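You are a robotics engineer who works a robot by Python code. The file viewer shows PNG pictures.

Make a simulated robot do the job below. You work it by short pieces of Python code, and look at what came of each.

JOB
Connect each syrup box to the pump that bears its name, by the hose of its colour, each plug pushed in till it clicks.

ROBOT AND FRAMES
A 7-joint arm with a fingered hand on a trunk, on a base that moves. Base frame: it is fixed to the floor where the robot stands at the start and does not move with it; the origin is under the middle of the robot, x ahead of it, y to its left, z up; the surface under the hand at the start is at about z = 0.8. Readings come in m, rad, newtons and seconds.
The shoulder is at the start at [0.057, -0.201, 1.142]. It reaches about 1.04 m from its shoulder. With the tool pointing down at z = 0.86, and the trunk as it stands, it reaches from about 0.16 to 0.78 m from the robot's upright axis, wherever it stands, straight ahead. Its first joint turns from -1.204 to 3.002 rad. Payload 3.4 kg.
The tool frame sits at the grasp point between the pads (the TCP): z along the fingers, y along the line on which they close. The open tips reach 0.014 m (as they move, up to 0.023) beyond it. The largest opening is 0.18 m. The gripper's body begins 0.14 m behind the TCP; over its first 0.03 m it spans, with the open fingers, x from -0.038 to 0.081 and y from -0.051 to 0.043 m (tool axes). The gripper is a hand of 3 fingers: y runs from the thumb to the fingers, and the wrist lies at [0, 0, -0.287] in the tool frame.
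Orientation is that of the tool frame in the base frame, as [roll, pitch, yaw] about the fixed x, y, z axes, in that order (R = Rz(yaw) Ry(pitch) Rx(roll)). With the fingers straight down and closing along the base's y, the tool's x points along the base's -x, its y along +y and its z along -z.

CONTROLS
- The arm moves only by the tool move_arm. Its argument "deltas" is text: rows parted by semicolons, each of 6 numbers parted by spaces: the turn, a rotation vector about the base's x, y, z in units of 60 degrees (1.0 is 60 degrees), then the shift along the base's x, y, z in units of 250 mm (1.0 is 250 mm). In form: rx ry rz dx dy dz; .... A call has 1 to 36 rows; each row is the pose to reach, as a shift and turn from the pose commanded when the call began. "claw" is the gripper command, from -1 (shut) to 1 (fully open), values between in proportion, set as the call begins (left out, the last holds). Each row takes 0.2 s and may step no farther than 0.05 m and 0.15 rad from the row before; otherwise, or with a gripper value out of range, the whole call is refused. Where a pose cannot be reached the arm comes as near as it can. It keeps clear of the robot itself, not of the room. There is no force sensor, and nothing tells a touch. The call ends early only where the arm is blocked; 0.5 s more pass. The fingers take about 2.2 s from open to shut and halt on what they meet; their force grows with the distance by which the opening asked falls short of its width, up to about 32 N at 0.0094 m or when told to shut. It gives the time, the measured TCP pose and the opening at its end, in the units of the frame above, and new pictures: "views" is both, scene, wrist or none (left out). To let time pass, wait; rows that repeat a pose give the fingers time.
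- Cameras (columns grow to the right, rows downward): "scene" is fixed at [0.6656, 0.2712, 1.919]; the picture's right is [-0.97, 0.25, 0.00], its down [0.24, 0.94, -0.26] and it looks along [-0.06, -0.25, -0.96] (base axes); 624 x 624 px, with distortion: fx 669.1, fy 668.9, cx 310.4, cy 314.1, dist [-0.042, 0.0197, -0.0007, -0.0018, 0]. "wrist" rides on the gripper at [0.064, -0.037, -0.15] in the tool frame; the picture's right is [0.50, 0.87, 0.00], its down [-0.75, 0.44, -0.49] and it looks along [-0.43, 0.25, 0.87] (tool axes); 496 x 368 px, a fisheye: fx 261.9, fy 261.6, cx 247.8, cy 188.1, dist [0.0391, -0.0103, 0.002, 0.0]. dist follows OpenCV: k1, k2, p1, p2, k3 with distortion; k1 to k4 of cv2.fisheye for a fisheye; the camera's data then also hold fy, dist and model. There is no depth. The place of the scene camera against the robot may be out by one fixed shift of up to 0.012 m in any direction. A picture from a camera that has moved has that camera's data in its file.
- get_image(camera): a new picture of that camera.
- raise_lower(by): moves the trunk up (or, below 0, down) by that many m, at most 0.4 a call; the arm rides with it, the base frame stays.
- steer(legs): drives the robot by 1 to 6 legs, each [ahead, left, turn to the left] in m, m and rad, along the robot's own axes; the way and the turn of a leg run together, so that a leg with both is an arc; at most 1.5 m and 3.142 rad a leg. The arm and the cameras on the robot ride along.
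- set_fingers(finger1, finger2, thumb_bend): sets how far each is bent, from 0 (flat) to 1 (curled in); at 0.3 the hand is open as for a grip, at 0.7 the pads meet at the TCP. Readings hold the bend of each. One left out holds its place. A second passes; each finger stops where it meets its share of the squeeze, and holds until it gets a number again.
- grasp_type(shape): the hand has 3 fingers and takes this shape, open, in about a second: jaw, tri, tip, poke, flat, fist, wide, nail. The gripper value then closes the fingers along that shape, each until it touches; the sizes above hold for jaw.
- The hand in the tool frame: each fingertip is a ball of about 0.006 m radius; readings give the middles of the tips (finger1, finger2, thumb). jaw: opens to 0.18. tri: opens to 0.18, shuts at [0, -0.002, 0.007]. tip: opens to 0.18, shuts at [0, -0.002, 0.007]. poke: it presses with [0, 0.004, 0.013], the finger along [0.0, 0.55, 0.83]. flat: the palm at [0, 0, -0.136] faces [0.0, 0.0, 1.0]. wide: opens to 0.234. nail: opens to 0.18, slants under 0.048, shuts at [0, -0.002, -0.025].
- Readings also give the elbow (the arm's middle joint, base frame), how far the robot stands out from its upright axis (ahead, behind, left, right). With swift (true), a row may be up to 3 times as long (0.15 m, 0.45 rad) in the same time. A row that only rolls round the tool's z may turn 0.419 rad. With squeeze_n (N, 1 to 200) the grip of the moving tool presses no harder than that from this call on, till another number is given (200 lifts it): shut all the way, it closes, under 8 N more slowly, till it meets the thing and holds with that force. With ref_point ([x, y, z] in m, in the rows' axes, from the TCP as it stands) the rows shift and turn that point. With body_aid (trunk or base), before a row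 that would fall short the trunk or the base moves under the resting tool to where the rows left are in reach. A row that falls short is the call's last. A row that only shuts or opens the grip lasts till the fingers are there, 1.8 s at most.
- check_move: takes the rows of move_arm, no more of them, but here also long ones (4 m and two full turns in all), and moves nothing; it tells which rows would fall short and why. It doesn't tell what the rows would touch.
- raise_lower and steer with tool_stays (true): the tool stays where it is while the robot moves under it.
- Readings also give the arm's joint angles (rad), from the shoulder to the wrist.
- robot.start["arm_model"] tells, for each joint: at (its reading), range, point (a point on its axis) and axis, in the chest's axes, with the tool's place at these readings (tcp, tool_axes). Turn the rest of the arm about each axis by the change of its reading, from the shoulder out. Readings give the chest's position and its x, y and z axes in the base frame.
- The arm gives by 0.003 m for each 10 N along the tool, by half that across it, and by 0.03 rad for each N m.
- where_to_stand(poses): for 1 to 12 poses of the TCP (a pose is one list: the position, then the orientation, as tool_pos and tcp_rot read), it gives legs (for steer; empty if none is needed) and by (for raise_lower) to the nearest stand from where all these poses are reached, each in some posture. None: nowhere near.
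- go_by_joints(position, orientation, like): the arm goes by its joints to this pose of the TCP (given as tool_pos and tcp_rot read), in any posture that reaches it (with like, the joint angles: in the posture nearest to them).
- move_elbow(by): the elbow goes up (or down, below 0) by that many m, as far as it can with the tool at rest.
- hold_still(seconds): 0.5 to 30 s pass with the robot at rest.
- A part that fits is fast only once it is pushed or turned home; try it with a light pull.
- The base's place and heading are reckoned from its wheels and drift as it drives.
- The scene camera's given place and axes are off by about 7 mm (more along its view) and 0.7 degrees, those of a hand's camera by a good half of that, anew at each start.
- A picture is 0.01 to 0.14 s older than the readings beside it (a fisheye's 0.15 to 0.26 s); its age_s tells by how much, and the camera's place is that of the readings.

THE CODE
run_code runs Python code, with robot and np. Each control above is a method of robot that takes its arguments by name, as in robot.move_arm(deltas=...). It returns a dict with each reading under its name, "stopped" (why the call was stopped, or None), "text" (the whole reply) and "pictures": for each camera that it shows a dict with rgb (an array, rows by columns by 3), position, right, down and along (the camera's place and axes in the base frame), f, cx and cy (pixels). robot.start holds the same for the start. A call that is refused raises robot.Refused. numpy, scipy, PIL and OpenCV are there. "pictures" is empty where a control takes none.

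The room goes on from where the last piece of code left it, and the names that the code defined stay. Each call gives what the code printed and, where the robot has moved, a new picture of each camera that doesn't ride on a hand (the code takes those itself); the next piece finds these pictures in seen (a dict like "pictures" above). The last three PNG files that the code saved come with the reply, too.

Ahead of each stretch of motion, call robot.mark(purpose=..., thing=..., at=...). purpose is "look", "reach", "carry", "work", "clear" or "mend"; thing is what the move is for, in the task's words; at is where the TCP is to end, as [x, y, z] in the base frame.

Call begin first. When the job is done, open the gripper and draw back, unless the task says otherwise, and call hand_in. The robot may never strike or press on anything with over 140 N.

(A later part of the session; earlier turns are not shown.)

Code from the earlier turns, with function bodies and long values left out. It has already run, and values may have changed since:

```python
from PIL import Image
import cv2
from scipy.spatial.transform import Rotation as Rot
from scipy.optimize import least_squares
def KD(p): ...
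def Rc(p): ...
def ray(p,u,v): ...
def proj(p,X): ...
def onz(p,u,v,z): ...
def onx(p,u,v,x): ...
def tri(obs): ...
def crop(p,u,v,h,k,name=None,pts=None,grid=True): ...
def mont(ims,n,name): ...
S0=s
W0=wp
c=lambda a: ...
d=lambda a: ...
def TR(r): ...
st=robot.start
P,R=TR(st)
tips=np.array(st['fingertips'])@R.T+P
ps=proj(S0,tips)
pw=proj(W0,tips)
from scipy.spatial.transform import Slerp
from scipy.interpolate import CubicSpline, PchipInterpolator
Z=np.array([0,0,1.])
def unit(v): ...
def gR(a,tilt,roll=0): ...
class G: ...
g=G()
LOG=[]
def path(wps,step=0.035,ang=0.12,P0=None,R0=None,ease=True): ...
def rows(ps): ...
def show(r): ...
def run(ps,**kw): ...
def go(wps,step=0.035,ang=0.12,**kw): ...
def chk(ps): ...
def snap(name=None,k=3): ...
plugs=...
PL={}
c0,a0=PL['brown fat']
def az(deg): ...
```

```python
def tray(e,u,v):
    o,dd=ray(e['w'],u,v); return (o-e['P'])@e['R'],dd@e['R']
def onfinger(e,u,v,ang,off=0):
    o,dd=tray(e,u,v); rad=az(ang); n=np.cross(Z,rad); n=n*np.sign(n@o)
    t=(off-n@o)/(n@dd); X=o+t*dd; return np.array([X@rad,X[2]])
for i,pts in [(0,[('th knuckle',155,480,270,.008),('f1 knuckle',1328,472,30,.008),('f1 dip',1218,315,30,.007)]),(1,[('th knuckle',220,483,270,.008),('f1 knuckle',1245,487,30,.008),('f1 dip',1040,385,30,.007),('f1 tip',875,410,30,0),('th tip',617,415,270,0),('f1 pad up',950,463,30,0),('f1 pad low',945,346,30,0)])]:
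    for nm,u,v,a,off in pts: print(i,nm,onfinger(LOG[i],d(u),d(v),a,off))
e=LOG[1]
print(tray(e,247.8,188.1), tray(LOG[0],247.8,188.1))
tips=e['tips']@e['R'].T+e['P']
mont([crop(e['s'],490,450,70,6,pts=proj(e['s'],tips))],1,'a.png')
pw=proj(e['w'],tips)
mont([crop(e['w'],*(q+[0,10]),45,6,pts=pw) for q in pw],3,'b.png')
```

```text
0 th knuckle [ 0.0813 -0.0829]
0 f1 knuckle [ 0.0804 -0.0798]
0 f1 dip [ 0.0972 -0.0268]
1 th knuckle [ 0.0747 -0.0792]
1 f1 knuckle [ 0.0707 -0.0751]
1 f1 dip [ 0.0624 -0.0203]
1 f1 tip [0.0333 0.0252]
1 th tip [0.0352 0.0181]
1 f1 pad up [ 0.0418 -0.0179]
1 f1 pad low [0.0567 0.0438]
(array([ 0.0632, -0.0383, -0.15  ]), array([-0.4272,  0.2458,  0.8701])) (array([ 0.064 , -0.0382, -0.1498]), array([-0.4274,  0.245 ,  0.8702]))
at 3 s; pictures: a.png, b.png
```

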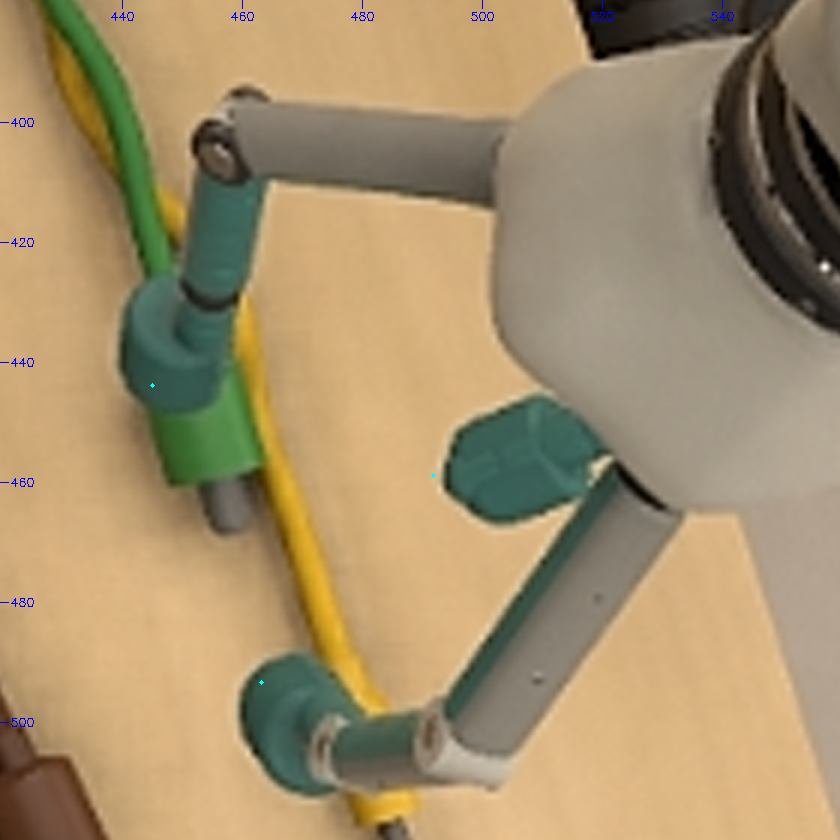

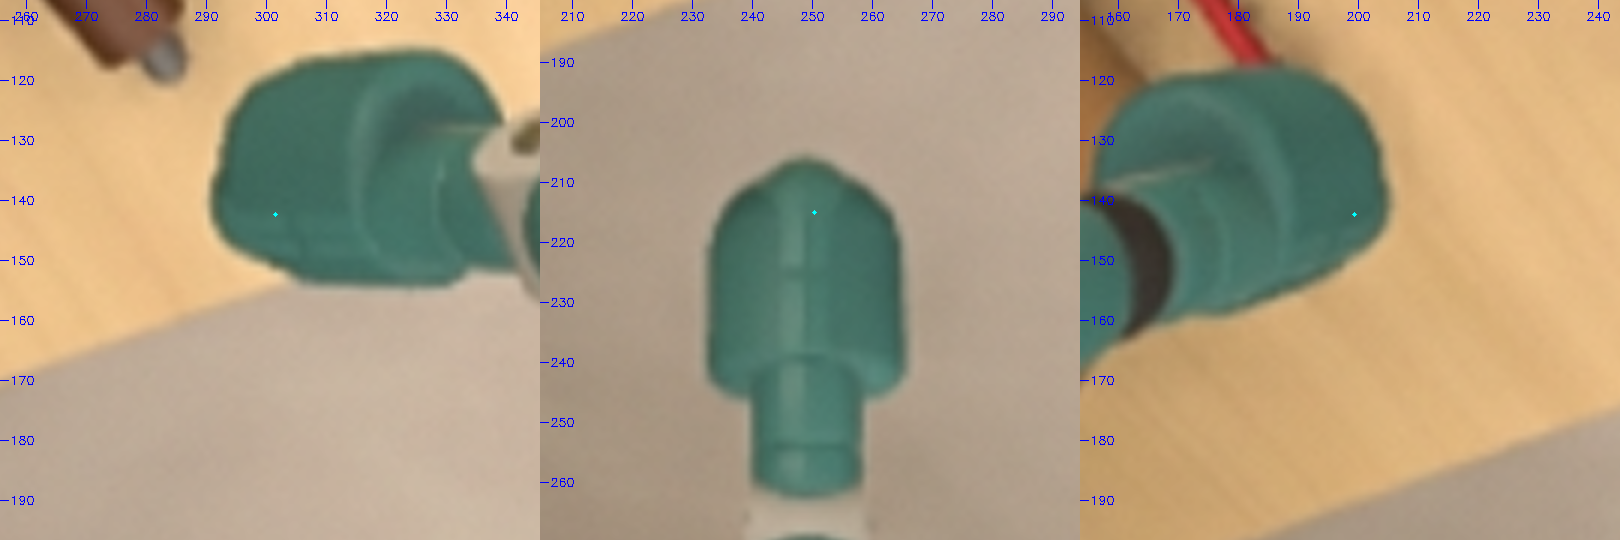

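```python
X,er=tri([(LOG[0]['w'],d(808),d(375)),(LOG[1]['w'],d(822),d(316)),(S0,427.3,518.2)]);print(X,er)
c0=np.array([0.496,0.346,0.815])
Rg=gR(a0,27)
tcp=c0-Rg@np.array([0,-0.016,0.007])
r=go([(tcp+[0,0,0.075]-0.01*a0,Rg)])
r=robot.set_fingers(finger1=0.69,finger2=0.69);g.last=r;show(r)
e=snap('w.png')
tips=e['tips']@e['R'].T+e['P']
mont([crop(e['s'],*proj(e['s'],e['P']),60,8,pts=proj(e['s'],tips))],1,'a.png')
```

```text
[0.4989 0.3468 0.8247] [np.float64(0.002607914531536526), np.float64(0.003259129395284669), np.float64(0.004995213097980112)]
t 5.5 P [0.4771 0.3292 0.8969] err mm [-4.5848 -1.8089  0.663 ] rot err [ 0.005  -0.0017 -0.0049] stop None 
  bend [0.56, 0.56, 0.56] tips [[0.0325, 0.0188, 0.0072], [-0.032, 0.0194, 0.0073], [0.0004, -0.0378, 0.0073]] w 0.0623 
  q [1.731, -0.009, -1.578, 1.7, 1.592, -1.084, -1.546] elbow [0.4403, -0.166, 1.1575]
t 6.4 P [0.4776 0.3296 0.8972] err mm [-4.0848 -1.4089  0.963 ] rot err [ 0.0048  0.     -0.007 ] stop None 
  bend [0.69, 0.69, 0.56] tips [[0.0083, 0.0055, 0.0075], [-0.0069, 0.0053, 0.0071], [0.0004, -0.0378, 0.0073]] w 0.0278 
  q [1.733, -0.01, -1.578, 1.698, 1.592, -1.086, -1.545] elbow [0.4392, -0.1648, 1.1568]
snap 2
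at 6 s; pictures: scene, w.png, a.png
```

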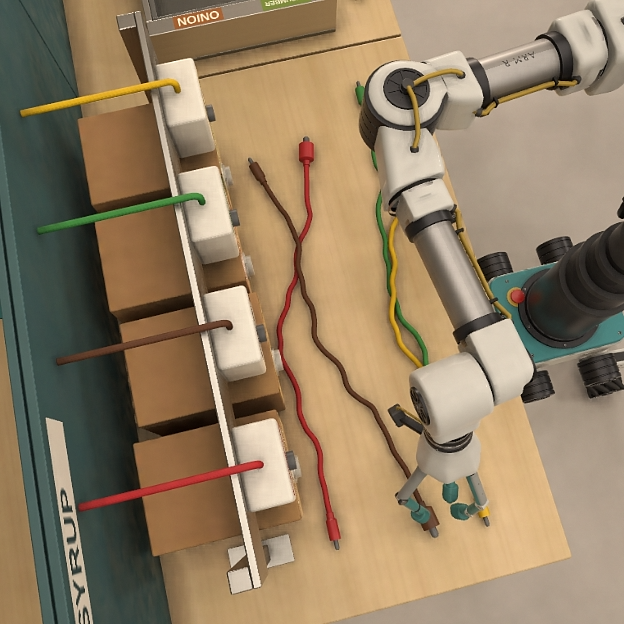

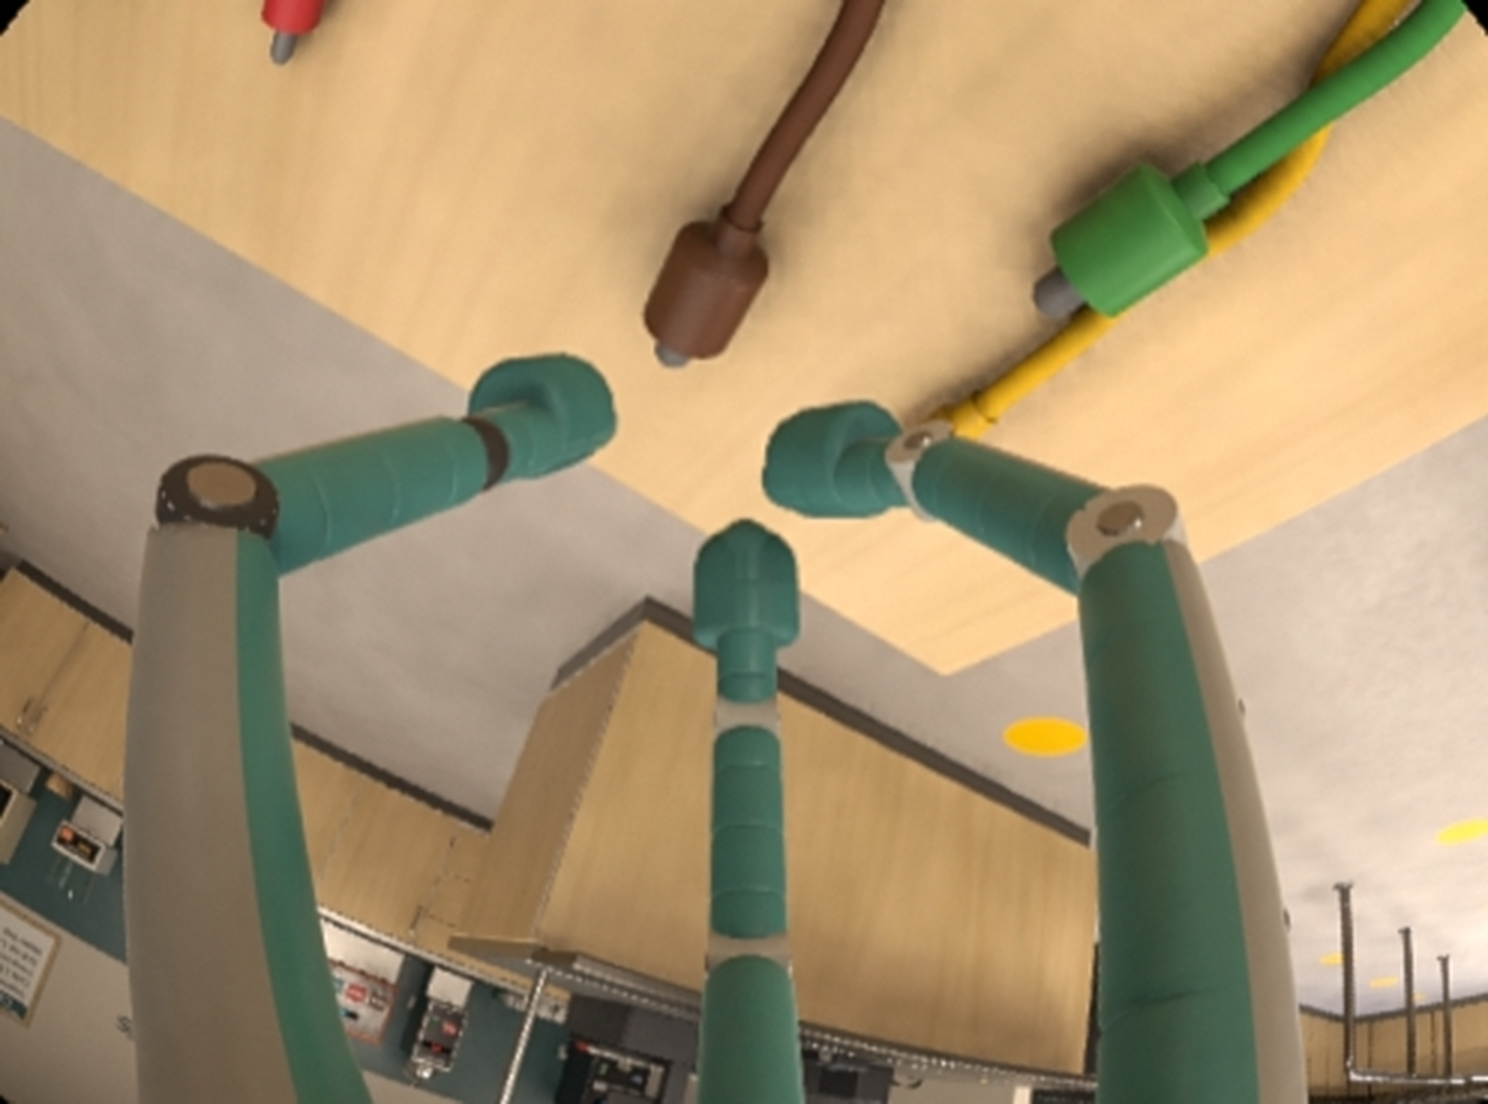

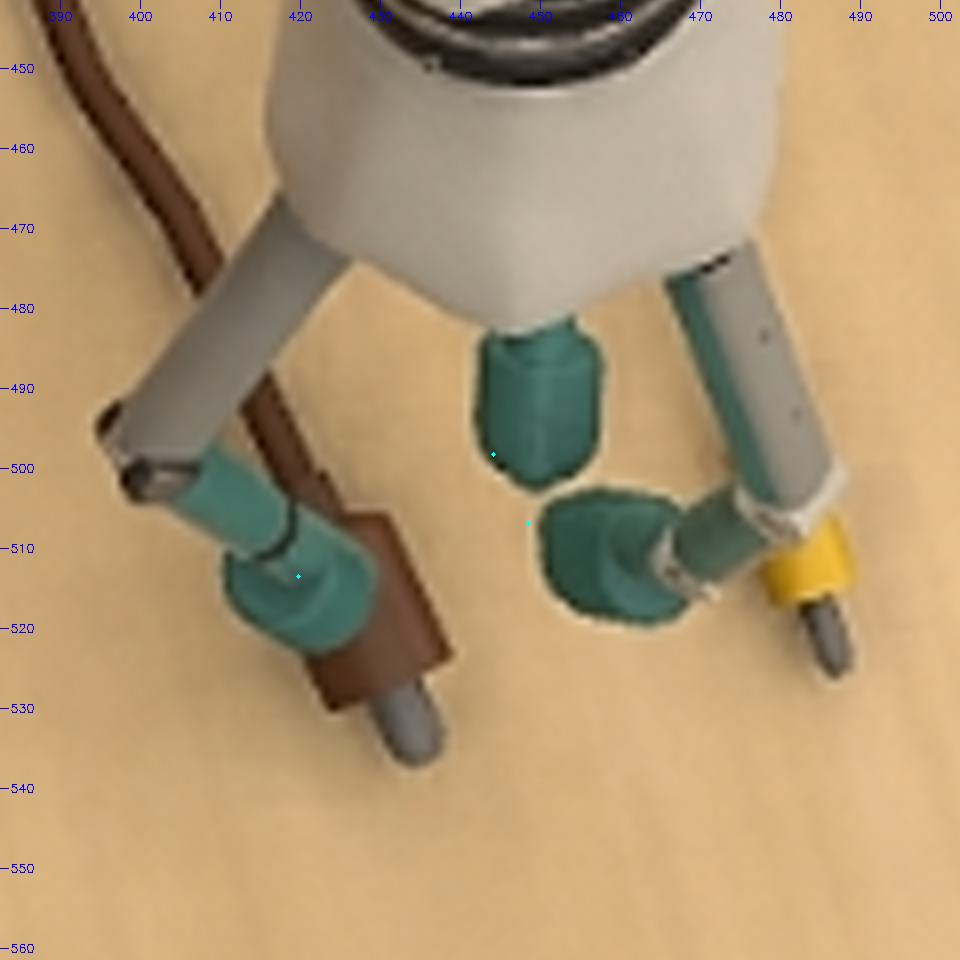

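```python
from scipy.spatial import ConvexHull
from scipy.ndimage import map_coordinates, gaussian_filter
# plug frame: origin at the middle of the body's front face, x towards the pin. dims: r, L, pin r, pin length
def parts():
    th=np.linspace(0,2*np.pi,48,endpoint=False); body=[];pin=[]
    for al in (0,1):
        for t in th:
            A=np.zeros((3,4));A[0,1]=-al;A[1,0]=np.cos(t);A[2,0]=np.sin(t);body.append(A)
    for t in th:
        A=np.zeros((3,4));A[1,2]=np.cos(t);A[2,2]=np.sin(t);pin.append(A)
        for ph in np.linspace(0,np.pi/2*0.97,9):
            A=np.zeros((3,4));A[0,3]=1;A[0,2]=np.sin(ph)-1;A[1,2]=np.cos(t)*np.cos(ph);A[2,2]=np.sin(t)*np.cos(ph);pin.append(A)
    return np.array(body),np.array(pin)
BODY,PIN=parts()
def axR(yaw,pitch): return Rot.from_euler('ZY',[yaw,-pitch]).as_matrix()
def cam(e,which,cal,dp=None):
    p=dict(e[which]); Rm=Rc(p); pos=np.array(p['position'],float)
    if which=='w':
        pos=pos+e['R']@cal[3:6]; Rm=e['R']@Rot.from_rotvec(cal[0:3]).as_matrix()@e['R'].T@Rm
        if dp is not None: pos=pos+dp[3:6]; Rm=Rot.from_rotvec(dp[0:3]).as_matrix()@Rm
    else:
        pos=pos+cal[9:12]; Rm=Rot.from_rotvec(cal[6:9]).as_matrix()@Rm
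    p['position']=pos;p['right'],p['down'],p['along']=Rm.T; return p
def outline(p,X3,As,sp=1.0):
    uv=proj(p,X3); h=ConvexHull(uv).vertices; V=uv[h]; Ah=As[h]
    V2=np.vstack([V,V[:1]]);A2=np.concatenate([Ah,Ah[:1]]); seg=np.linalg.norm(np.diff(V2,axis=0),axis=1); cs=np.r_[0,np.cumsum(seg)]
    s=np.arange(0,cs[-1],sp); i=np.minimum(np.searchsorted(cs,s,'right')-1,len(seg)-1); f=(s-cs[i])/seg[i]
    A=A2[i]*(1-f)[:,None,None]+A2[i+1]*f[:,None,None]; t=(V2[i+1]-V2[i])/seg[i][:,None]
    return A,np.stack([t[:,1],-t[:,0]],1),V.astype(np.float32)
def prof(im,uv,n,ss):
    pts=uv[:,None]+n[:,None]*ss[None,:,None]
    return np.stack([map_coordinates(im[...,k].astype(float),[pts[...,1],pts[...,0]],order=1,mode='nearest') for k in range(3)],-1)
def teal(c): return (c[...,1]>c[...,0]*1.18)&(c[...,2]>c[...,0]*1.08)&(c[...,2]>c[...,1]*0.72)
def edges(p,uv,n,rng,thr=10):
    ss=np.arange(-rng-1,rng+1.01,0.125); c=prof(p['rgb'],uv,n,ss)
    gr=np.linalg.norm(c[:,8:]-c[:,:-8],axis=2); s2=ss[4:-4]
    from scipy.ndimage import gaussian_filter1d
    gr=gaussian_filter1d(gr,2.5,axis=1); k=np.argmax(gr*np.exp(-0.5*(s2/(rng*1.3))**2),1); ar=np.arange(len(k))
    for _ in range(6):
        kl=np.maximum(k-1,0);kr=np.minimum(k+1,len(s2)-1); k=np.where(gr[ar,kl]>gr[ar,k],kl,np.where(gr[ar,kr]>gr[ar,k],kr,k))
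    H,W=p['rgb'].shape[:2]
    ok=(gr[ar,k]>thr)&(np.abs(s2[k])<rng+0.3)&(uv[:,0]>3)&(uv[:,0]<W-4)&(uv[:,1]>3)&(uv[:,1]<H-4)
    return uv+n*s2[k][:,None],ok,c,ss,k+4
def plugobs(p,pose,dims,rng,noteal=True):
    Rp=axR(pose[3],pose[4]); W=lambda A:(A@dims)@Rp.T+pose[:3]
    Ab,nb,Hb=outline(p,W(BODY),BODY); Ap,npn,Hp=outline(p,W(PIN),PIN)
    up=proj(p,W(Ap)); keep=np.array([cv2.pointPolygonTest(Hb,(float(a),float(b)),True)<-1.2 for a,b in up]); Ap,npn=Ap[keep],npn[keep]
    ub=proj(p,W(Ab)); rel=BODY@np.array([0.0062,0.012,0,0])-[dims[1],0,0]; Hr=outline(p,rel@Rp.T+pose[:3],BODY)[2]
    keep=np.array([cv2.pointPolygonTest(Hr,(float(a),float(b)),True)<-1.0 and cv2.pointPolygonTest(Hp,(float(a),float(b)),True)<-0.5 for a,b in ub]); Ab,nb=Ab[keep],nb[keep]
    A=np.concatenate([Ab,Ap]);n=np.concatenate([nb,npn]); uv=proj(p,W(A)); q,ok,cc,ss,k=edges(p,uv,n,rng)
    if noteal:
        ar=np.arange(len(k)); ok&=~teal(cc[ar,np.maximum(k-10,0)])&~teal(cc[ar,np.minimum(k+10,len(ss)-1)])
    return A[ok],n[ok],q[ok]
def drawplug(p,pose,dims,h=30,k=7,q=None):
    Rp=axR(pose[3],pose[4]); W=lambda A:(A@dims)@Rp.T+pose[:3]; c=np.round(proj(p,W(BODY).mean(0)*0.7+0.3*W(PIN).mean(0)))
    o=crop(p,c[0],c[1],h,k)
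    for Pt in (BODY,PIN):
        uv=proj(p,W(outline(p,W(Pt),Pt,1.0)[0])); 
        for a in (uv-(c-h)+0.5)*k-0.5: cv2.circle(o,(int(round(a[0])),int(round(a[1]))),1,(0,255,255),-1)
    if q is not None:
        for a in (q-(c-h)+0.5)*k-0.5: cv2.circle(o,(int(round(a[0])),int(round(a[1]))),1,(255,0,255),-1)
    return o
# first a point adjustment
obs={'bt':[(0,'w',d(838),d(384)),(1,'w',d(850),d(351)),(2,'w',d(672),d(350)),(0,'s',434.2,533.2)],
'gt':[(0,'w',d(779),d(242)),(1,'w',d(887),d(141)),(2,'w',d(1053),d(296)),(0,'s',457.3,464.5)],
'rt':[(0,'w',d(719),d(530)),(2,'w',d(281),d(54)),(0,'s',336.7,547)],
'yt':[(0,'w',d(908),d(291)),(1,'w',d(1009),d(296)),(0,'s',486.9,523.8)],
'bb':[(0,'w',d(808),d(375)),(1,'w',d(822),d(316)),(2,'w',d(706),d(289)),(0,'s',427.3,518.2)],
'gb':[(0,'w',d(748),d(230)),(1,'w',d(862),d(95)),(2,'w',d(1128),d(240)),(0,'s',453.4,449.5)],
'corner':[(0,'w',d(1075),d(222)),(1,'w',d(1251),d(346)),(2,'w',d(946),d(676)),(0,'s',c(1428),c(1392))],
'cola':[(0,'w',d(544),d(505)),(1,'w',d(398),d(304)),(0,'s',301.7,465.8)],
'lemon':[(0,'w',d(352),d(396)),(1,'w',d(211),d(49)),(0,'s',280.7,358.5)],
'redfat':[(0,'w',d(83),d(77)),(0,'s',306,151)],'brthin':[(0,'w',d(68),d(185)),(0,'s',256.3,171)],
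'bp':[(0,'w',d(464),d(667)),(0,'s',294.2,459.3)]}
names=list(obs); X0=np.array([tri([(LOG[i][w],u,v) for i,w,u,v in obs[k]])[0] for k in names])
sig=np.r_[[0.005]*3,[0.003]*3,[0.008]*3,[0.009]*3]
def res(x):
    cal=x[:12];dp=x[12:30].reshape(3,6);X=x[30:].reshape(-1,3);o=[cal/sig,(dp/np.r_[[0.0015]*3,[0.0005]*3]).ravel()]
    C={(i,w):cam(LOG[i],w,cal,dp[i]) for i in range(3) for w in 'ws'}
    for k,Xk in zip(names,X):
        for i,w,u,v in obs[k]: o.append((proj(C[i,w],Xk)-[u,v])/0.5)
    return np.concatenate(o)
sol=least_squares(res,np.r_[np.zeros(30),X0.ravel()],x_scale=0.001,loss='soft_l1')
CAL=sol.x[:12];print(CAL,sol.cost);PT=dict(zip(names,sol.x[30:].reshape(-1,3)))
cov=np.linalg.inv(sol.jac.T@sol.jac);sd=np.sqrt(np.diag(cov));print(sd[:12])
for j,k in enumerate(names):print(k,PT[k],sd[30+3*j:33+3*j])
print(sol.fun[30:].round(1))
```

```text
[ 0.001   0.0012  0.0006 -0.0022  0.0021  0.001   0.0033 -0.003   0.0084
  0.0052 -0.005  -0.0024] 13.364038494724866
[0.0035 0.0038 0.0046 0.0021 0.0016 0.0027 0.0042 0.0061 0.0051 0.0067
 0.0044 0.0055]
bt [0.4989 0.3726 0.8188] [0.0012 0.0014 0.0037]
gt [0.4325 0.2809 0.8174] [0.0013 0.0011 0.0038]
rt [0.6522 0.3561 0.8147] [0.0017 0.0017 0.0038]
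yt [0.412  0.3801 0.8102] [0.0013 0.0015 0.0044]
bb [0.5028 0.3484 0.8163] [0.0012 0.0013 0.0038]
gb [0.4323 0.2557 0.8173] [0.0014 0.0012 0.0039]
corner [0.2941 0.4615 0.8021] [0.0017 0.0017 0.0036]
cola [0.6764 0.2214 0.8606] [0.002  0.0019 0.0044]
lemon [0.6696 0.0505 0.8567] [0.0023 0.0023 0.0047]
redfat [ 0.5379 -0.3208  0.8179] [0.0035 0.0066 0.0084]
brthin [ 0.634  -0.3048  0.8161] [0.0037 0.0061 0.0079]
bp [0.6826 0.2213 1.0578] [0.0023 0.0017 0.0042]
[ 0.1  1.  -0.3  0.6  0.9 -0.  -0.2  0.  -0.5  2.8  0.   0.   0.6 -0.2
  0.6  1.2  0.1  0.6  0.  -0.2  0.4  0.  -0.1  0.3  0.3 -0.1 -0.1 -0.1
 -0.1 -1.4 -0.1 -0.5 -0.5  0.2 -0.   0.2 -0.4 -1.1 -0.4 -1.5 -0.5  0.5
 -0.3  0.4  0.3 -0.1 -0.2  0.3 -0.3 -0.3  0.3 -0.7  1.1 -0.5  0.3  1.1
 -0.6 -2.4  0.2 -0.1 -0.2 -0.1 -0.1  0.1 -0.5 -0.9 -0.3  0.5  0.4  0.4
  0.2 -0.3 -0.  -0.   0.   0. ]
at 6 s; pictures: none, as the robot has not moved
```

```python
def toolpts(e,X): return np.atleast_2d(X)@e['R'].T+e['P']
ims=[]
for i in (0,1,2):
    e=LOG[i];p=cam(e,'w',CAL);pw=proj(p,toolpts(e,e['tips']))
    for q in pw:
        o=crop(p,q[0],q[1],32,8,pts=pw); ims.append(np.clip((o/255.)**0.8*300,0,255).astype(np.uint8))
mont(ims,3,'a.png')
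FAT=np.array([0.0135,0.030,0.0058,0.015]);THIN=np.array([0.009,0.032,0.0035,0.015])
def pose_from(tipball,body,dims):
    a=unit(tipball-body); return np.r_[tipball-a*(dims[3]-dims[2]),np.arctan2(a[1],a[0]),0]
pb=pose_from(PT['bt'],PT['bb'],FAT);pg=pose_from(PT['gt'],PT['gb'],FAT)
ims=[]
for ps_ in (pb,pg):
  for i,w in [(0,'w'),(1,'w'),(2,'w'),(0,'s')]:
    p=cam(LOG[i],w,CAL);A,n,q=plugobs(p,ps_,FAT,2.5);ims.append(drawplug(p,ps_,FAT,32,7,q))
mont(ims,4,'b.png')
```

```text
at 6 s; pictures: a.png, b.png
```

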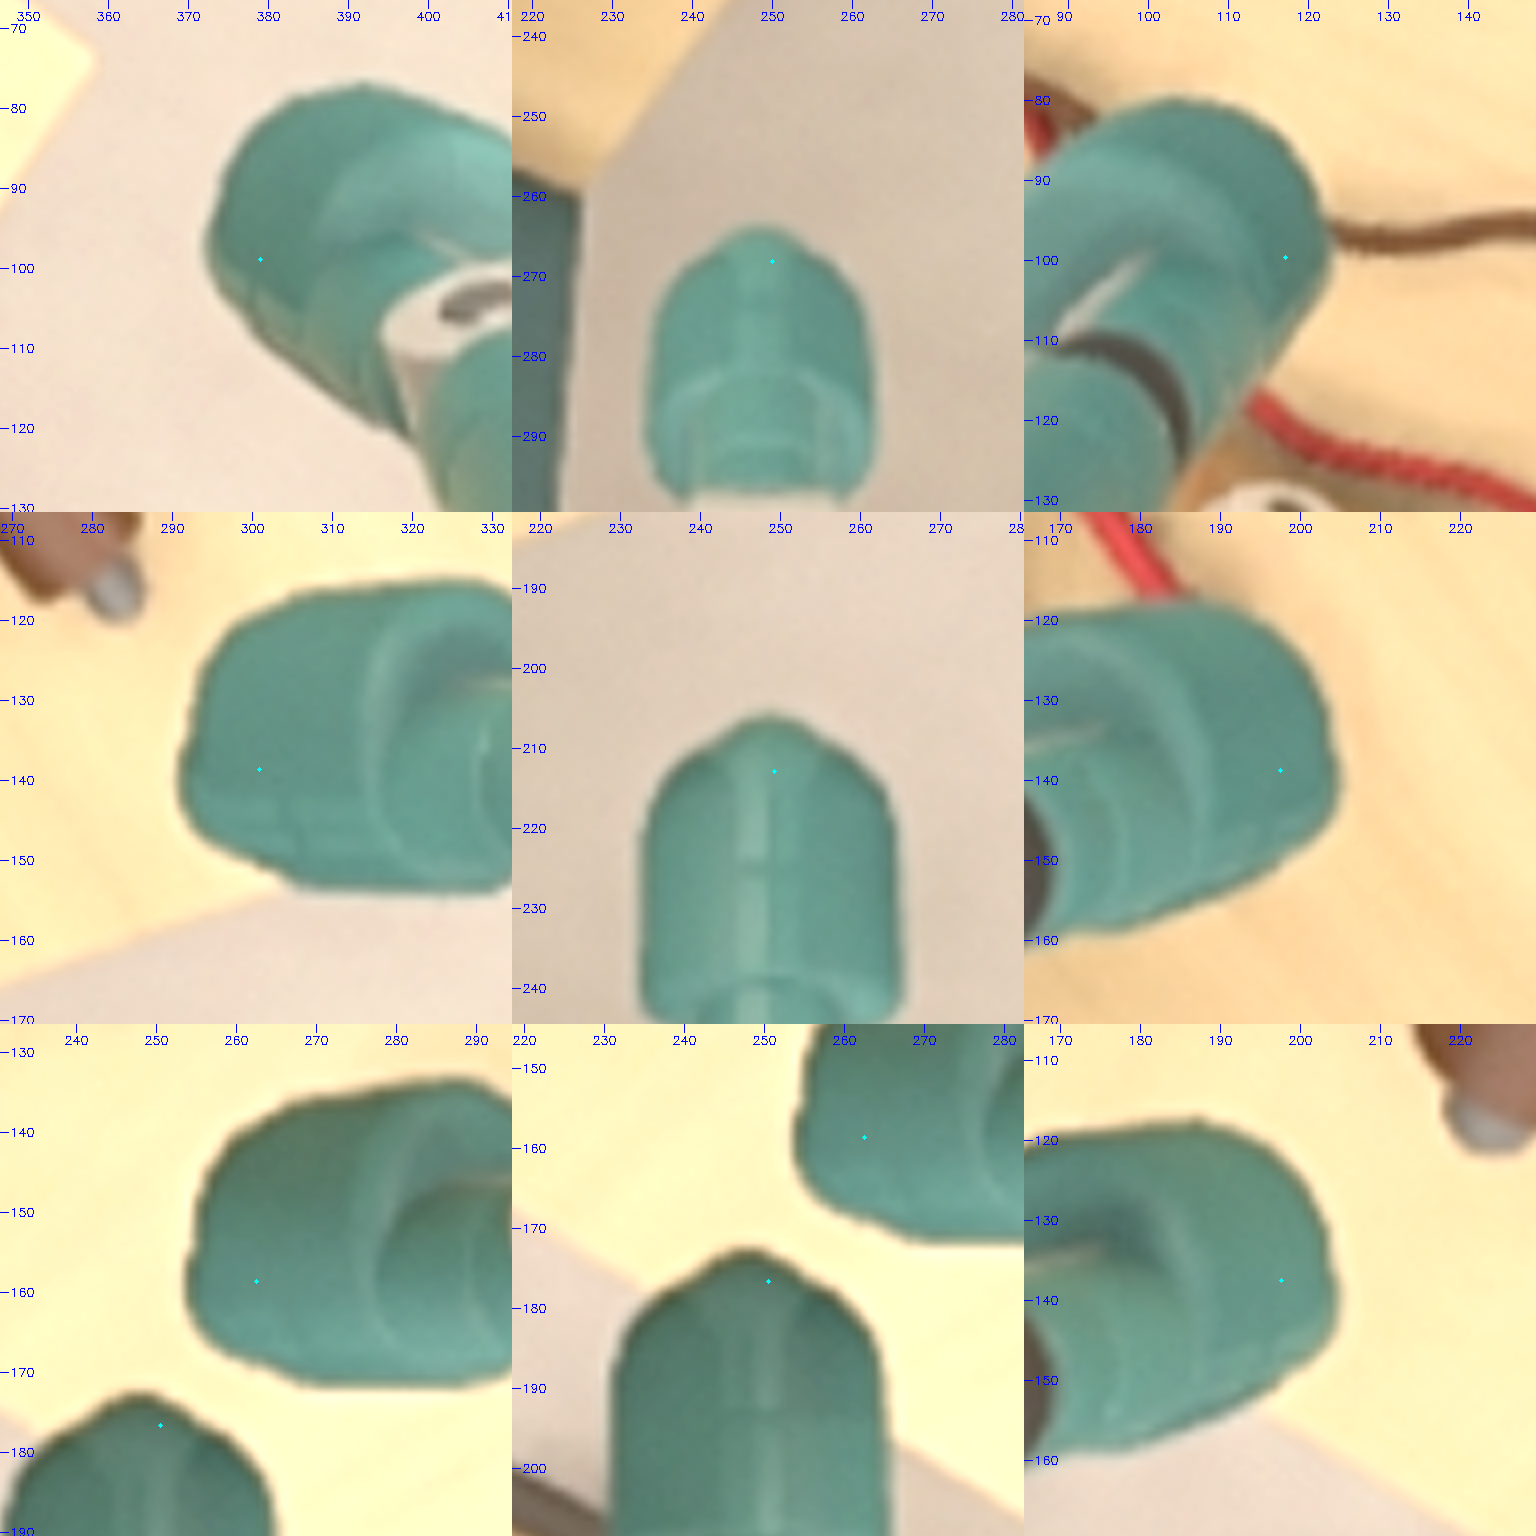

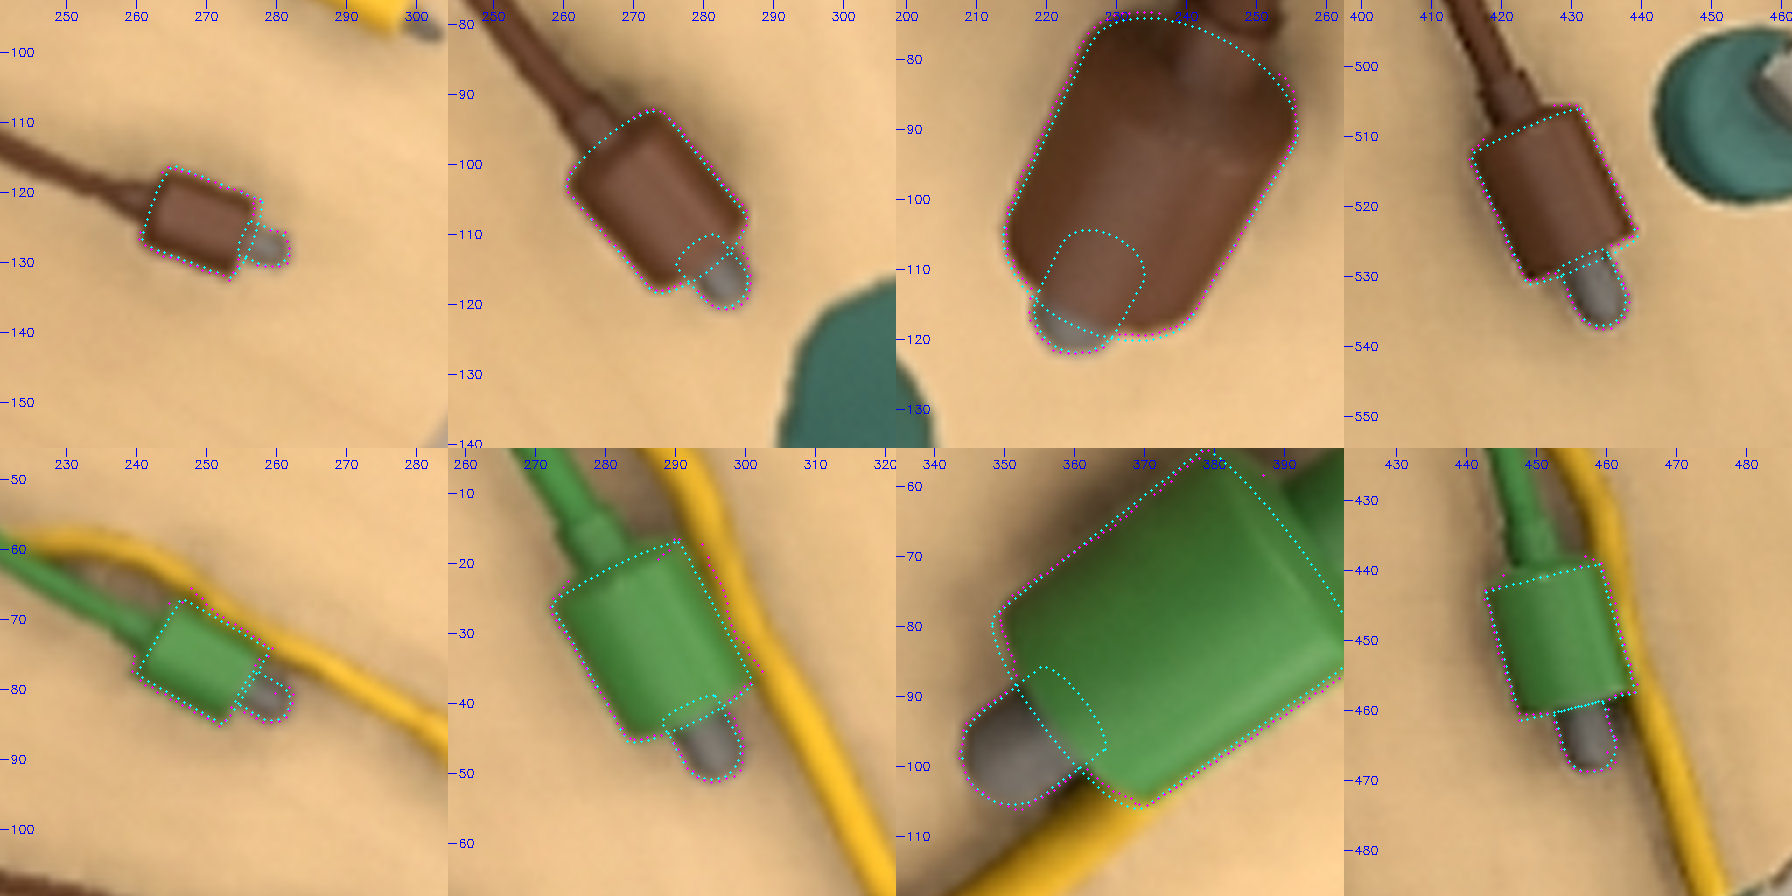

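```python
e=LOG[2]
print('f1 knuckle',onfinger(e,d(1120),d(518),30,.008),'f1 dip',onfinger(e,d(920),d(440),30,.007))
# silhouette points of the pads
def tealmask(p,k=4):
    im=cv2.resize(p['rgb'],None,fx=k,fy=k,interpolation=cv2.INTER_CUBIC).astype(float)
    return (im[...,0]<im[...,1]*0.93+0)&(im[...,0]<125)&(im[...,2]>im[...,1]*0.7)
def padparts():
    # dims: ball r, pad R, offset, front, back, corner ; finger frame: x along distal link, y outward(back), z lateral
    pad=[];ball=[];th=np.linspace(0,2*np.pi,36,endpoint=False)
    for t in th:
        for ph in np.linspace(0,np.pi/2,6):
            for sgn,j in ((1,3),(-1,4)):
                A=np.zeros((3,6));A[0,j]=1;A[0,5]=sgn*(np.sin(ph)-1);A[1,2]=1
                A[1,1]=np.cos(t);A[2,1]=np.sin(t);A[1,5]=np.cos(t)*(np.cos(ph)-1);A[2,5]=np.sin(t)*(np.cos(ph)-1);pad.append(A)
        for ph in np.linspace(-1.5,1.5,15):
            A=np.zeros((3,6));A[0,0]=np.sin(ph);A[1,0]=np.cos(t)*np.cos(ph);A[2,0]=np.sin(t)*np.cos(ph);ball.append(A)
    return np.array(pad),np.array(ball)
PAD,BALL=padparts()
FA=[30,150,270]
BEND={0:[.3,.3,.3],1:[.56,.56,.56],2:[.69,.69,.56]}
def fframe(j,bend,ang):
    rad=az(FA[j]); rho=0.096-0.225*(bend-0.3); x=-rad*np.sin(ang)+Z*np.cos(ang); y=rad*np.cos(ang)+Z*np.sin(ang)
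    return rad*rho+Z*0.0072,np.stack([x,y,np.cross(x,y)],1)
pd=np.array([0.006,0.012,0.004,0.003,-0.022,0.004]);angs={.3:0.03,.56:0.73,.69:0.85}
def nomcam(e,cal):
    p=cam(e,'w',cal); return p
print([ (tray(e,247.8,188.1)) for e in LOG])
def padobs(e,i,w,j,pd,ang,cal,rng):
    p=cam(e,w,cal);o,F=fframe(j,BEND[i][j],ang);W=lambda A:toolpts(e,(A@pd)@F.T+o)
    A1,n1,H1=outline(p,W(PAD),PAD);A2,n2,H2=outline(p,W(BALL),BALL)
    k1=np.array([cv2.pointPolygonTest(H2,(float(a),float(b)),True)<0 for a,b in proj(p,W(A1))]);k2=np.array([cv2.pointPolygonTest(H1,(float(a),float(b)),True)<0 for a,b in proj(p,W(A2))])
    A=np.concatenate([A1[k1],A2[k2]]);n=np.concatenate([n1[k1],n2[k2]]);uv=proj(p,W(A))
    q,ok,cc,ss,k=edges(p,uv,n,rng,thr=15);ar=np.arange(len(k))
    cin=cc[ar,np.maximum(k-12,0)];co=cc[ar,np.minimum(k+12,len(ss)-1)]
    ok&=teal(cin)&~teal(co)&(co[:,0]>110)
    return A[ok],n[ok],q[ok],uv
cal=CAL.copy()
views=[(i,'w',j) for i in range(3) for j in range(3)]+[(1,'s',0),(1,'s',1),(1,'s',2),(2,'s',0),(2,'s',1),(2,'s',2),(0,'s',1),(0,'s',2)]
an=np.array([0.03,0.73,0.85]);bi={.3:0,.56:1,.69:2}
for it,rng in enumerate([5,4,3,2,1.5,1.5]):
    O=[(i,w,j,padobs(LOG[i],i,w,j,pd,an[bi[BEND[i][j]]],cal,rng)) for i,w,j in views]
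    def res(x):
        o=[x[:12]/sig,(x[18:21]-[0.03,0.73,0.85])/0.08]
        for i,w,j,(A,n,q,_) in O:
            if len(A)<2: continue
            oo,F=fframe(j,BEND[i][j],x[18+bi[BEND[i][j]]]);uv=proj(cam(LOG[i],w,x[:12]),toolpts(LOG[i],(A@x[12:18])@F.T+oo));o.append(((uv-q)*n).sum(1)/1.0)
        return np.concatenate(o)
    sol=least_squares(res,np.r_[cal,pd,an],x_scale=0.001,loss='soft_l1');cal,pd,an=sol.x[:12],sol.x[12:18],sol.x[18:]
    print(sol.cost,len(sol.fun),cal,pd,an)
ims=[]
for i,w,j,(A,n,q,uv) in O:
    p=cam(LOG[i],w,cal);ims.append(crop(p,*uv.mean(0),28,5,pts=uv))
mont(ims,6,'a.png')
for b,a_ in zip((.3,.56,.69),an):
    o,F=fframe(2,b,a_);X=(PAD@pd)@F.T+o;print(b,X.min(0),X.max(0))
```

```text
f1 knuckle [ 0.0562 -0.0699] f1 dip [ 0.039 -0.019]
[(array([ 0.064 , -0.0382, -0.1498]), array([-0.4274,  0.245 ,  0.8702])), (array([ 0.0632, -0.0383, -0.15  ]), array([-0.4272,  0.2458,  0.8701])), (array([ 0.0634, -0.0385, -0.151 ]), array([-0.4257,  0.2479,  0.8702]))]
256.196421972155 810 [ 0.0026 -0.0058  0.0062 -0.0014  0.0034  0.0037 -0.0012  0.0008  0.0027
  0.0098 -0.0009  0.0037] [ 0.0054  0.0117  0.0043  0.0026 -0.0238  0.0069] [0.0276 0.5739 0.8717]
287.8727249140767 881 [-0.0004 -0.0038  0.009  -0.0012  0.003   0.0026 -0.0031  0.0028  0.0006
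  0.0121  0.      0.0071] [ 0.0052  0.0119  0.0049  0.0027 -0.0251  0.0081] [0.0013 0.4756 0.8196]
270.4609564646905 886 [-0.0001 -0.0036  0.0092 -0.0012  0.003   0.0024 -0.0032  0.0029  0.0004
  0.012   0.0001  0.0067] [ 0.0051  0.012   0.0054  0.0029 -0.0254  0.0083] [-0.048   0.4073  0.7842]
163.63960689790102 822 [ 0.0053 -0.0031  0.0095 -0.0013  0.004   0.0025 -0.003   0.0033  0.0001
  0.0123 -0.0001  0.0065] [ 0.0053  0.0119  0.0056  0.0039 -0.0261  0.0091] [-0.0689  0.362   0.7743]
96.19675672862135 773 [ 0.0066 -0.0035  0.0088 -0.0011  0.0041  0.0027 -0.002   0.0039  0.0016
  0.0132 -0.0005  0.0071] [ 0.0055  0.0119  0.0061  0.0048 -0.026   0.0093] [-0.0861  0.3257  0.7588]
84.43680306901095 762 [ 0.007  -0.0032  0.0087 -0.0011  0.0042  0.0027 -0.0018  0.0042  0.0017
  0.0135 -0.0006  0.0072] [ 0.0055  0.0119  0.0061  0.0051 -0.0263  0.0094] [-0.0875  0.321   0.7653]
0.3 [-0.0119 -0.1136 -0.0197] [ 0.0119 -0.0887  0.012 ]
0.56 [-0.0119 -0.0604 -0.0171] [ 0.0119 -0.0328  0.0152]
0.69 [-0.0119 -0.0355 -0.0118] [ 0.0119 -0.0045  0.0194]
at 6 s; pictures: a.png
```

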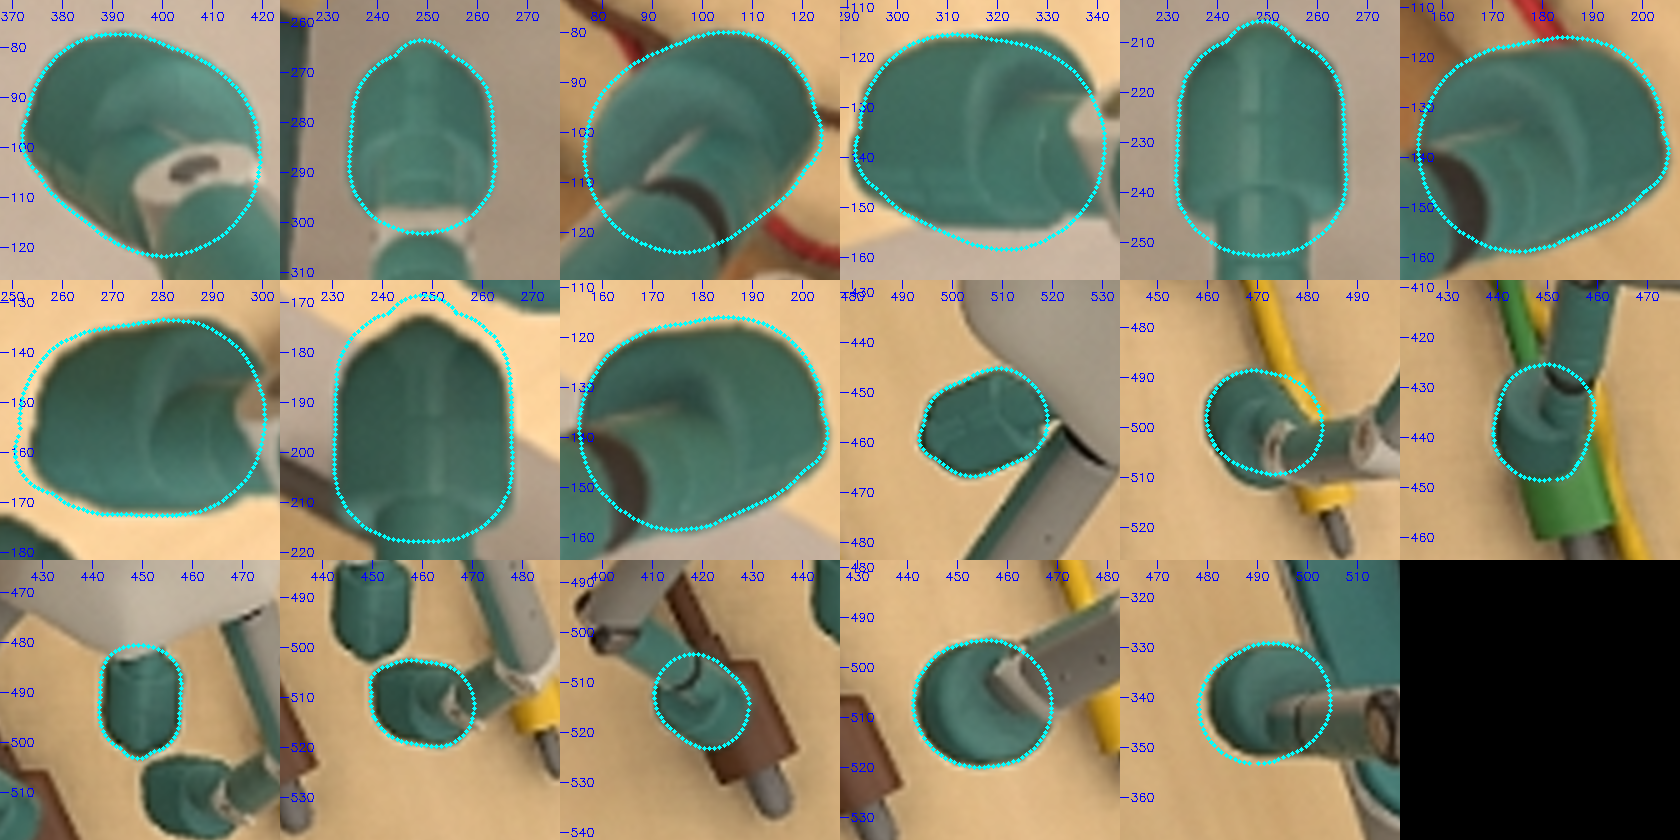

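```python
def padparts():
    # dims: ball r, pad R, offset, front, back, front corner, back corner
    pad=[];ball=[];th=np.linspace(0,2*np.pi,36,endpoint=False)
    for t in th:
        for ph in np.linspace(0,np.pi/2,6):
            for sgn,j,cj in ((1,3,5),(-1,4,6)):
                A=np.zeros((3,7));A[0,j]=1;A[0,cj]=sgn*(np.sin(ph)-1);A[1,2]=1
                A[1,1]=np.cos(t);A[2,1]=np.sin(t);A[1,cj]=np.cos(t)*(np.cos(ph)-1);A[2,cj]=np.sin(t)*(np.cos(ph)-1);pad.append(A)
        for ph in np.linspace(-1.5,1.5,15):
            A=np.zeros((3,7));A[0,0]=np.sin(ph);A[1,0]=np.cos(t)*np.cos(ph);A[2,0]=np.sin(t)*np.cos(ph);ball.append(A)
    return np.array(pad),np.array(ball)
PAD,BALL=padparts()
RHO={.3:0.096,.56:0.0376,.69:0.0096}
def fframe(j,bend,ang):
    rad=az(FA[j]); rho=RHO.get(bend,0.096-0.222*(bend-0.3)); x=-rad*np.sin(ang)+Z*np.cos(ang); y=rad*np.cos(ang)+Z*np.sin(ang)
    return rad*rho+Z*0.0073,np.stack([x,y,np.cross(x,y)],1)
# wrist camera rigid in the tool frame (mean of the given places), tool pose from the camera's own data
cal=np.array([0.003,-0.002,0.006,-0.001,0.003,0.002,0,0,0.004,0.011,-0.002,0.004]);pd=np.array([0.006,0.012,0.006,0.004,-0.020,0.005,0.003]);an=np.array([0.0,0.55,0.8])
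CT0=np.array([0.0635,-0.0383,-0.1503]);CR0=Rot.from_matrix([e['R'].T@Rc(e['w']) for e in LOG]).mean().as_matrix()
def cam(e,which,cal,dp=None):
    p=dict(e[which])
    if which=='w':
        P,R=tpose(e,dp); pos=P+R@(CT0+cal[3:6]); Rm=R@Rot.from_rotvec(cal[0:3]).as_matrix()@CR0
    else:
        pos=np.array(p['position'])+cal[9:12]; Rm=Rot.from_rotvec(cal[6:9]).as_matrix()@Rc(p)
    p['position']=pos;p['right'],p['down'],p['along']=Rm.T; return p
def tpose(e,dp=None):
    if dp is None: dp=e.get('dp',np.zeros(6))
    return e['P']+dp[3:6],Rot.from_rotvec(dp[:3]).as_matrix()@e['R']
def toolpts(e,X,dp=None):
    P,R=tpose(e,dp); return np.atleast_2d(X)@R.T+P
PO={'bf':pb.copy(),'gf':pg.copy(),'rt':pose_from(PT['rt'],PT['rt']-np.array([0.001,0.027,0]),THIN),'yt':pose_from(PT['yt'],PT['yt']-np.array([0.001,0.027,0]),THIN)}
pviews=[('bf',0,'w'),('bf',1,'w'),('bf',2,'w'),('bf',0,'s'),('gf',0,'w'),('gf',1,'w'),('gf',2,'w'),('gf',0,'s'),('rt',0,'w'),('rt',2,'w'),('rt',0,'s'),('yt',0,'w'),('yt',1,'w'),('yt',2,'s')]
pn=list(PO);ptn=['corner','cola','lemon','redfat','brthin','bp']
x=np.r_[cal,pd,an,FAT,THIN,np.zeros(18),np.concatenate([PO[k] for k in pn]),np.concatenate([PT[k] for k in ptn]),0.802]
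def unpack(x): return x[:12],x[12:19],x[19:22],{'f':x[22:26],'t':x[26:30]},x[30:48].reshape(3,6),dict(zip(pn,x[48:68].reshape(4,5))),dict(zip(ptn,x[68:86].reshape(-1,3))),x[86]
dps=np.r_[[0.002]*3,[0.0005]*3]
for it,rng in enumerate([3,2.5,2,1.5,1.5]):
    cal,pd,an,DM,dp,PO,PX,zt=unpack(x)
    for i in range(3):LOG[i]['dp']=dp[i].copy()
    O=[(i,w,j,padobs(LOG[i],i,w,j,pd,an[bi[BEND[i][j]]],cal,rng+1)) for i,w,j in views]
    O2=[(k,i,w,plugobs(cam(LOG[i],w,cal if it else CAL),PO[k],DM[k[1]],rng)) for k,i,w in pviews]
    def res(x):
        cal,pd,an,DM,dp,PO,PX,zt=unpack(x)
        C={(i,w):cam(LOG[i],w,cal,dp[i]) for i in range(3) for w in 'ws'}
        o=[cal/sig,(dp/dps).ravel(),[(PX['corner'][2]-zt)/0.001]]
        for k in pn: o.append([PO[k][4]/0.03,(PO[k][2]-DM[k[1]][0]-zt)/0.0007])
        for i,w,j,(A,n,q,_) in O:
            if len(A)<2: continue
            oo,F=fframe(j,BEND[i][j],an[bi[BEND[i][j]]]);uv=proj(C[i,w],toolpts(LOG[i],(A@pd)@F.T+oo,dp[i]));o.append(((uv-q)*n).sum(1)/1.2)
        for k,i,w,(A,n,q) in O2:
            uv=proj(C[i,w],(A@DM[k[1]])@axR(*PO[k][3:]).T+PO[k][:3]);o.append(((uv-q)*n).sum(1)/0.7)
        for k in ptn:
            for i,w,u,v in obs[k]: o.append((proj(C[i,w],PX[k])-[u,v])/0.6)
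        return np.concatenate(o)
    sol=least_squares(res,x,x_scale=0.001,loss='soft_l1',max_nfev=15);x=sol.x
    print(sol.cost,len(sol.fun))
cal,pd,an,DM,dp,PO,PX,zt=unpack(x)
for v in unpack(x):print(v)
sd=np.sqrt(np.diag(np.linalg.inv(sol.jac.T@sol.jac)));print(sd[:22],sd[86])
ims=[]
for i,w,j,(A,n,q,uv) in O:
    p=cam(LOG[i],w,cal);ims.append(crop(p,*uv.mean(0),28,5,pts=uv))
mont(ims,6,'a.png')
for b,a_ in zip((.3,.56,.69),an):
    o,F=fframe(2,b,a_);X=(PAD@pd)@F.T+o;print(b,X.min(0),X.max(0))
```

```text
327.2591748859876 1949
283.89084717918877 1961
281.3691633827698 1983
239.18483165184392 1956
222.26585188995233 1944
[-0.0012  0.0031  0.0094 -0.0023  0.0029  0.0037  0.0015 -0.0014  0.0027
  0.0071 -0.003   0.0011]
[ 0.0058  0.0118  0.0057  0.0087 -0.0214  0.0141  0.0039]
[-0.1089  0.4015  0.7641]
{'f': array([0.0137, 0.03  , 0.0061, 0.017 ]), 't': array([0.0091, 0.03  , 0.0037, 0.0165])}
[[ 0.0007  0.0017 -0.0004 -0.001  -0.0003  0.    ]
 [-0.0028  0.0002  0.      0.0003  0.0001  0.0001]
 [ 0.0004 -0.0007  0.0005  0.0002  0.0001 -0.0001]]
{'bf': array([ 0.5001,  0.3641,  0.8141,  1.7323, -0.0223]), 'gf': array([ 0.431 ,  0.2721,  0.8144,  1.5666, -0.0632]), 'rt': array([0.6527, 0.3445, 0.8087, 1.5461, 0.0048]), 'yt': array([ 0.4121,  0.3689,  0.8102,  1.6003, -0.0241])}
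{'corner': array([0.2939, 0.4647, 0.8001]), 'cola': array([0.6763, 0.2211, 0.8549]), 'lemon': array([0.6686, 0.0489, 0.8502]), 'redfat': array([ 0.5329, -0.3282,  0.8067]), 'brthin': array([ 0.6306, -0.312 ,  0.8054]), 'bp': array([0.683 , 0.2209, 1.0529])}
0.8004593013223279
[0.0018 0.0019 0.0009 0.0004 0.0003 0.0005 0.0018 0.002  0.0019 0.0021
 0.0016 0.0026 0.0001 0.0001 0.0003 0.0007 0.0008 0.0008 0.0012 0.0209
 0.0191 0.0271] 0.000941680302359728
0.3 [-0.0118 -0.1128 -0.0155] [ 0.0118 -0.088   0.0156]
0.56 [-0.0118 -0.0609 -0.0136] [ 0.0118 -0.033   0.0185]
0.69 [-0.0118 -0.0355 -0.0108] [ 0.0118 -0.0051  0.0198]
at 6 s; pictures: a.png
```

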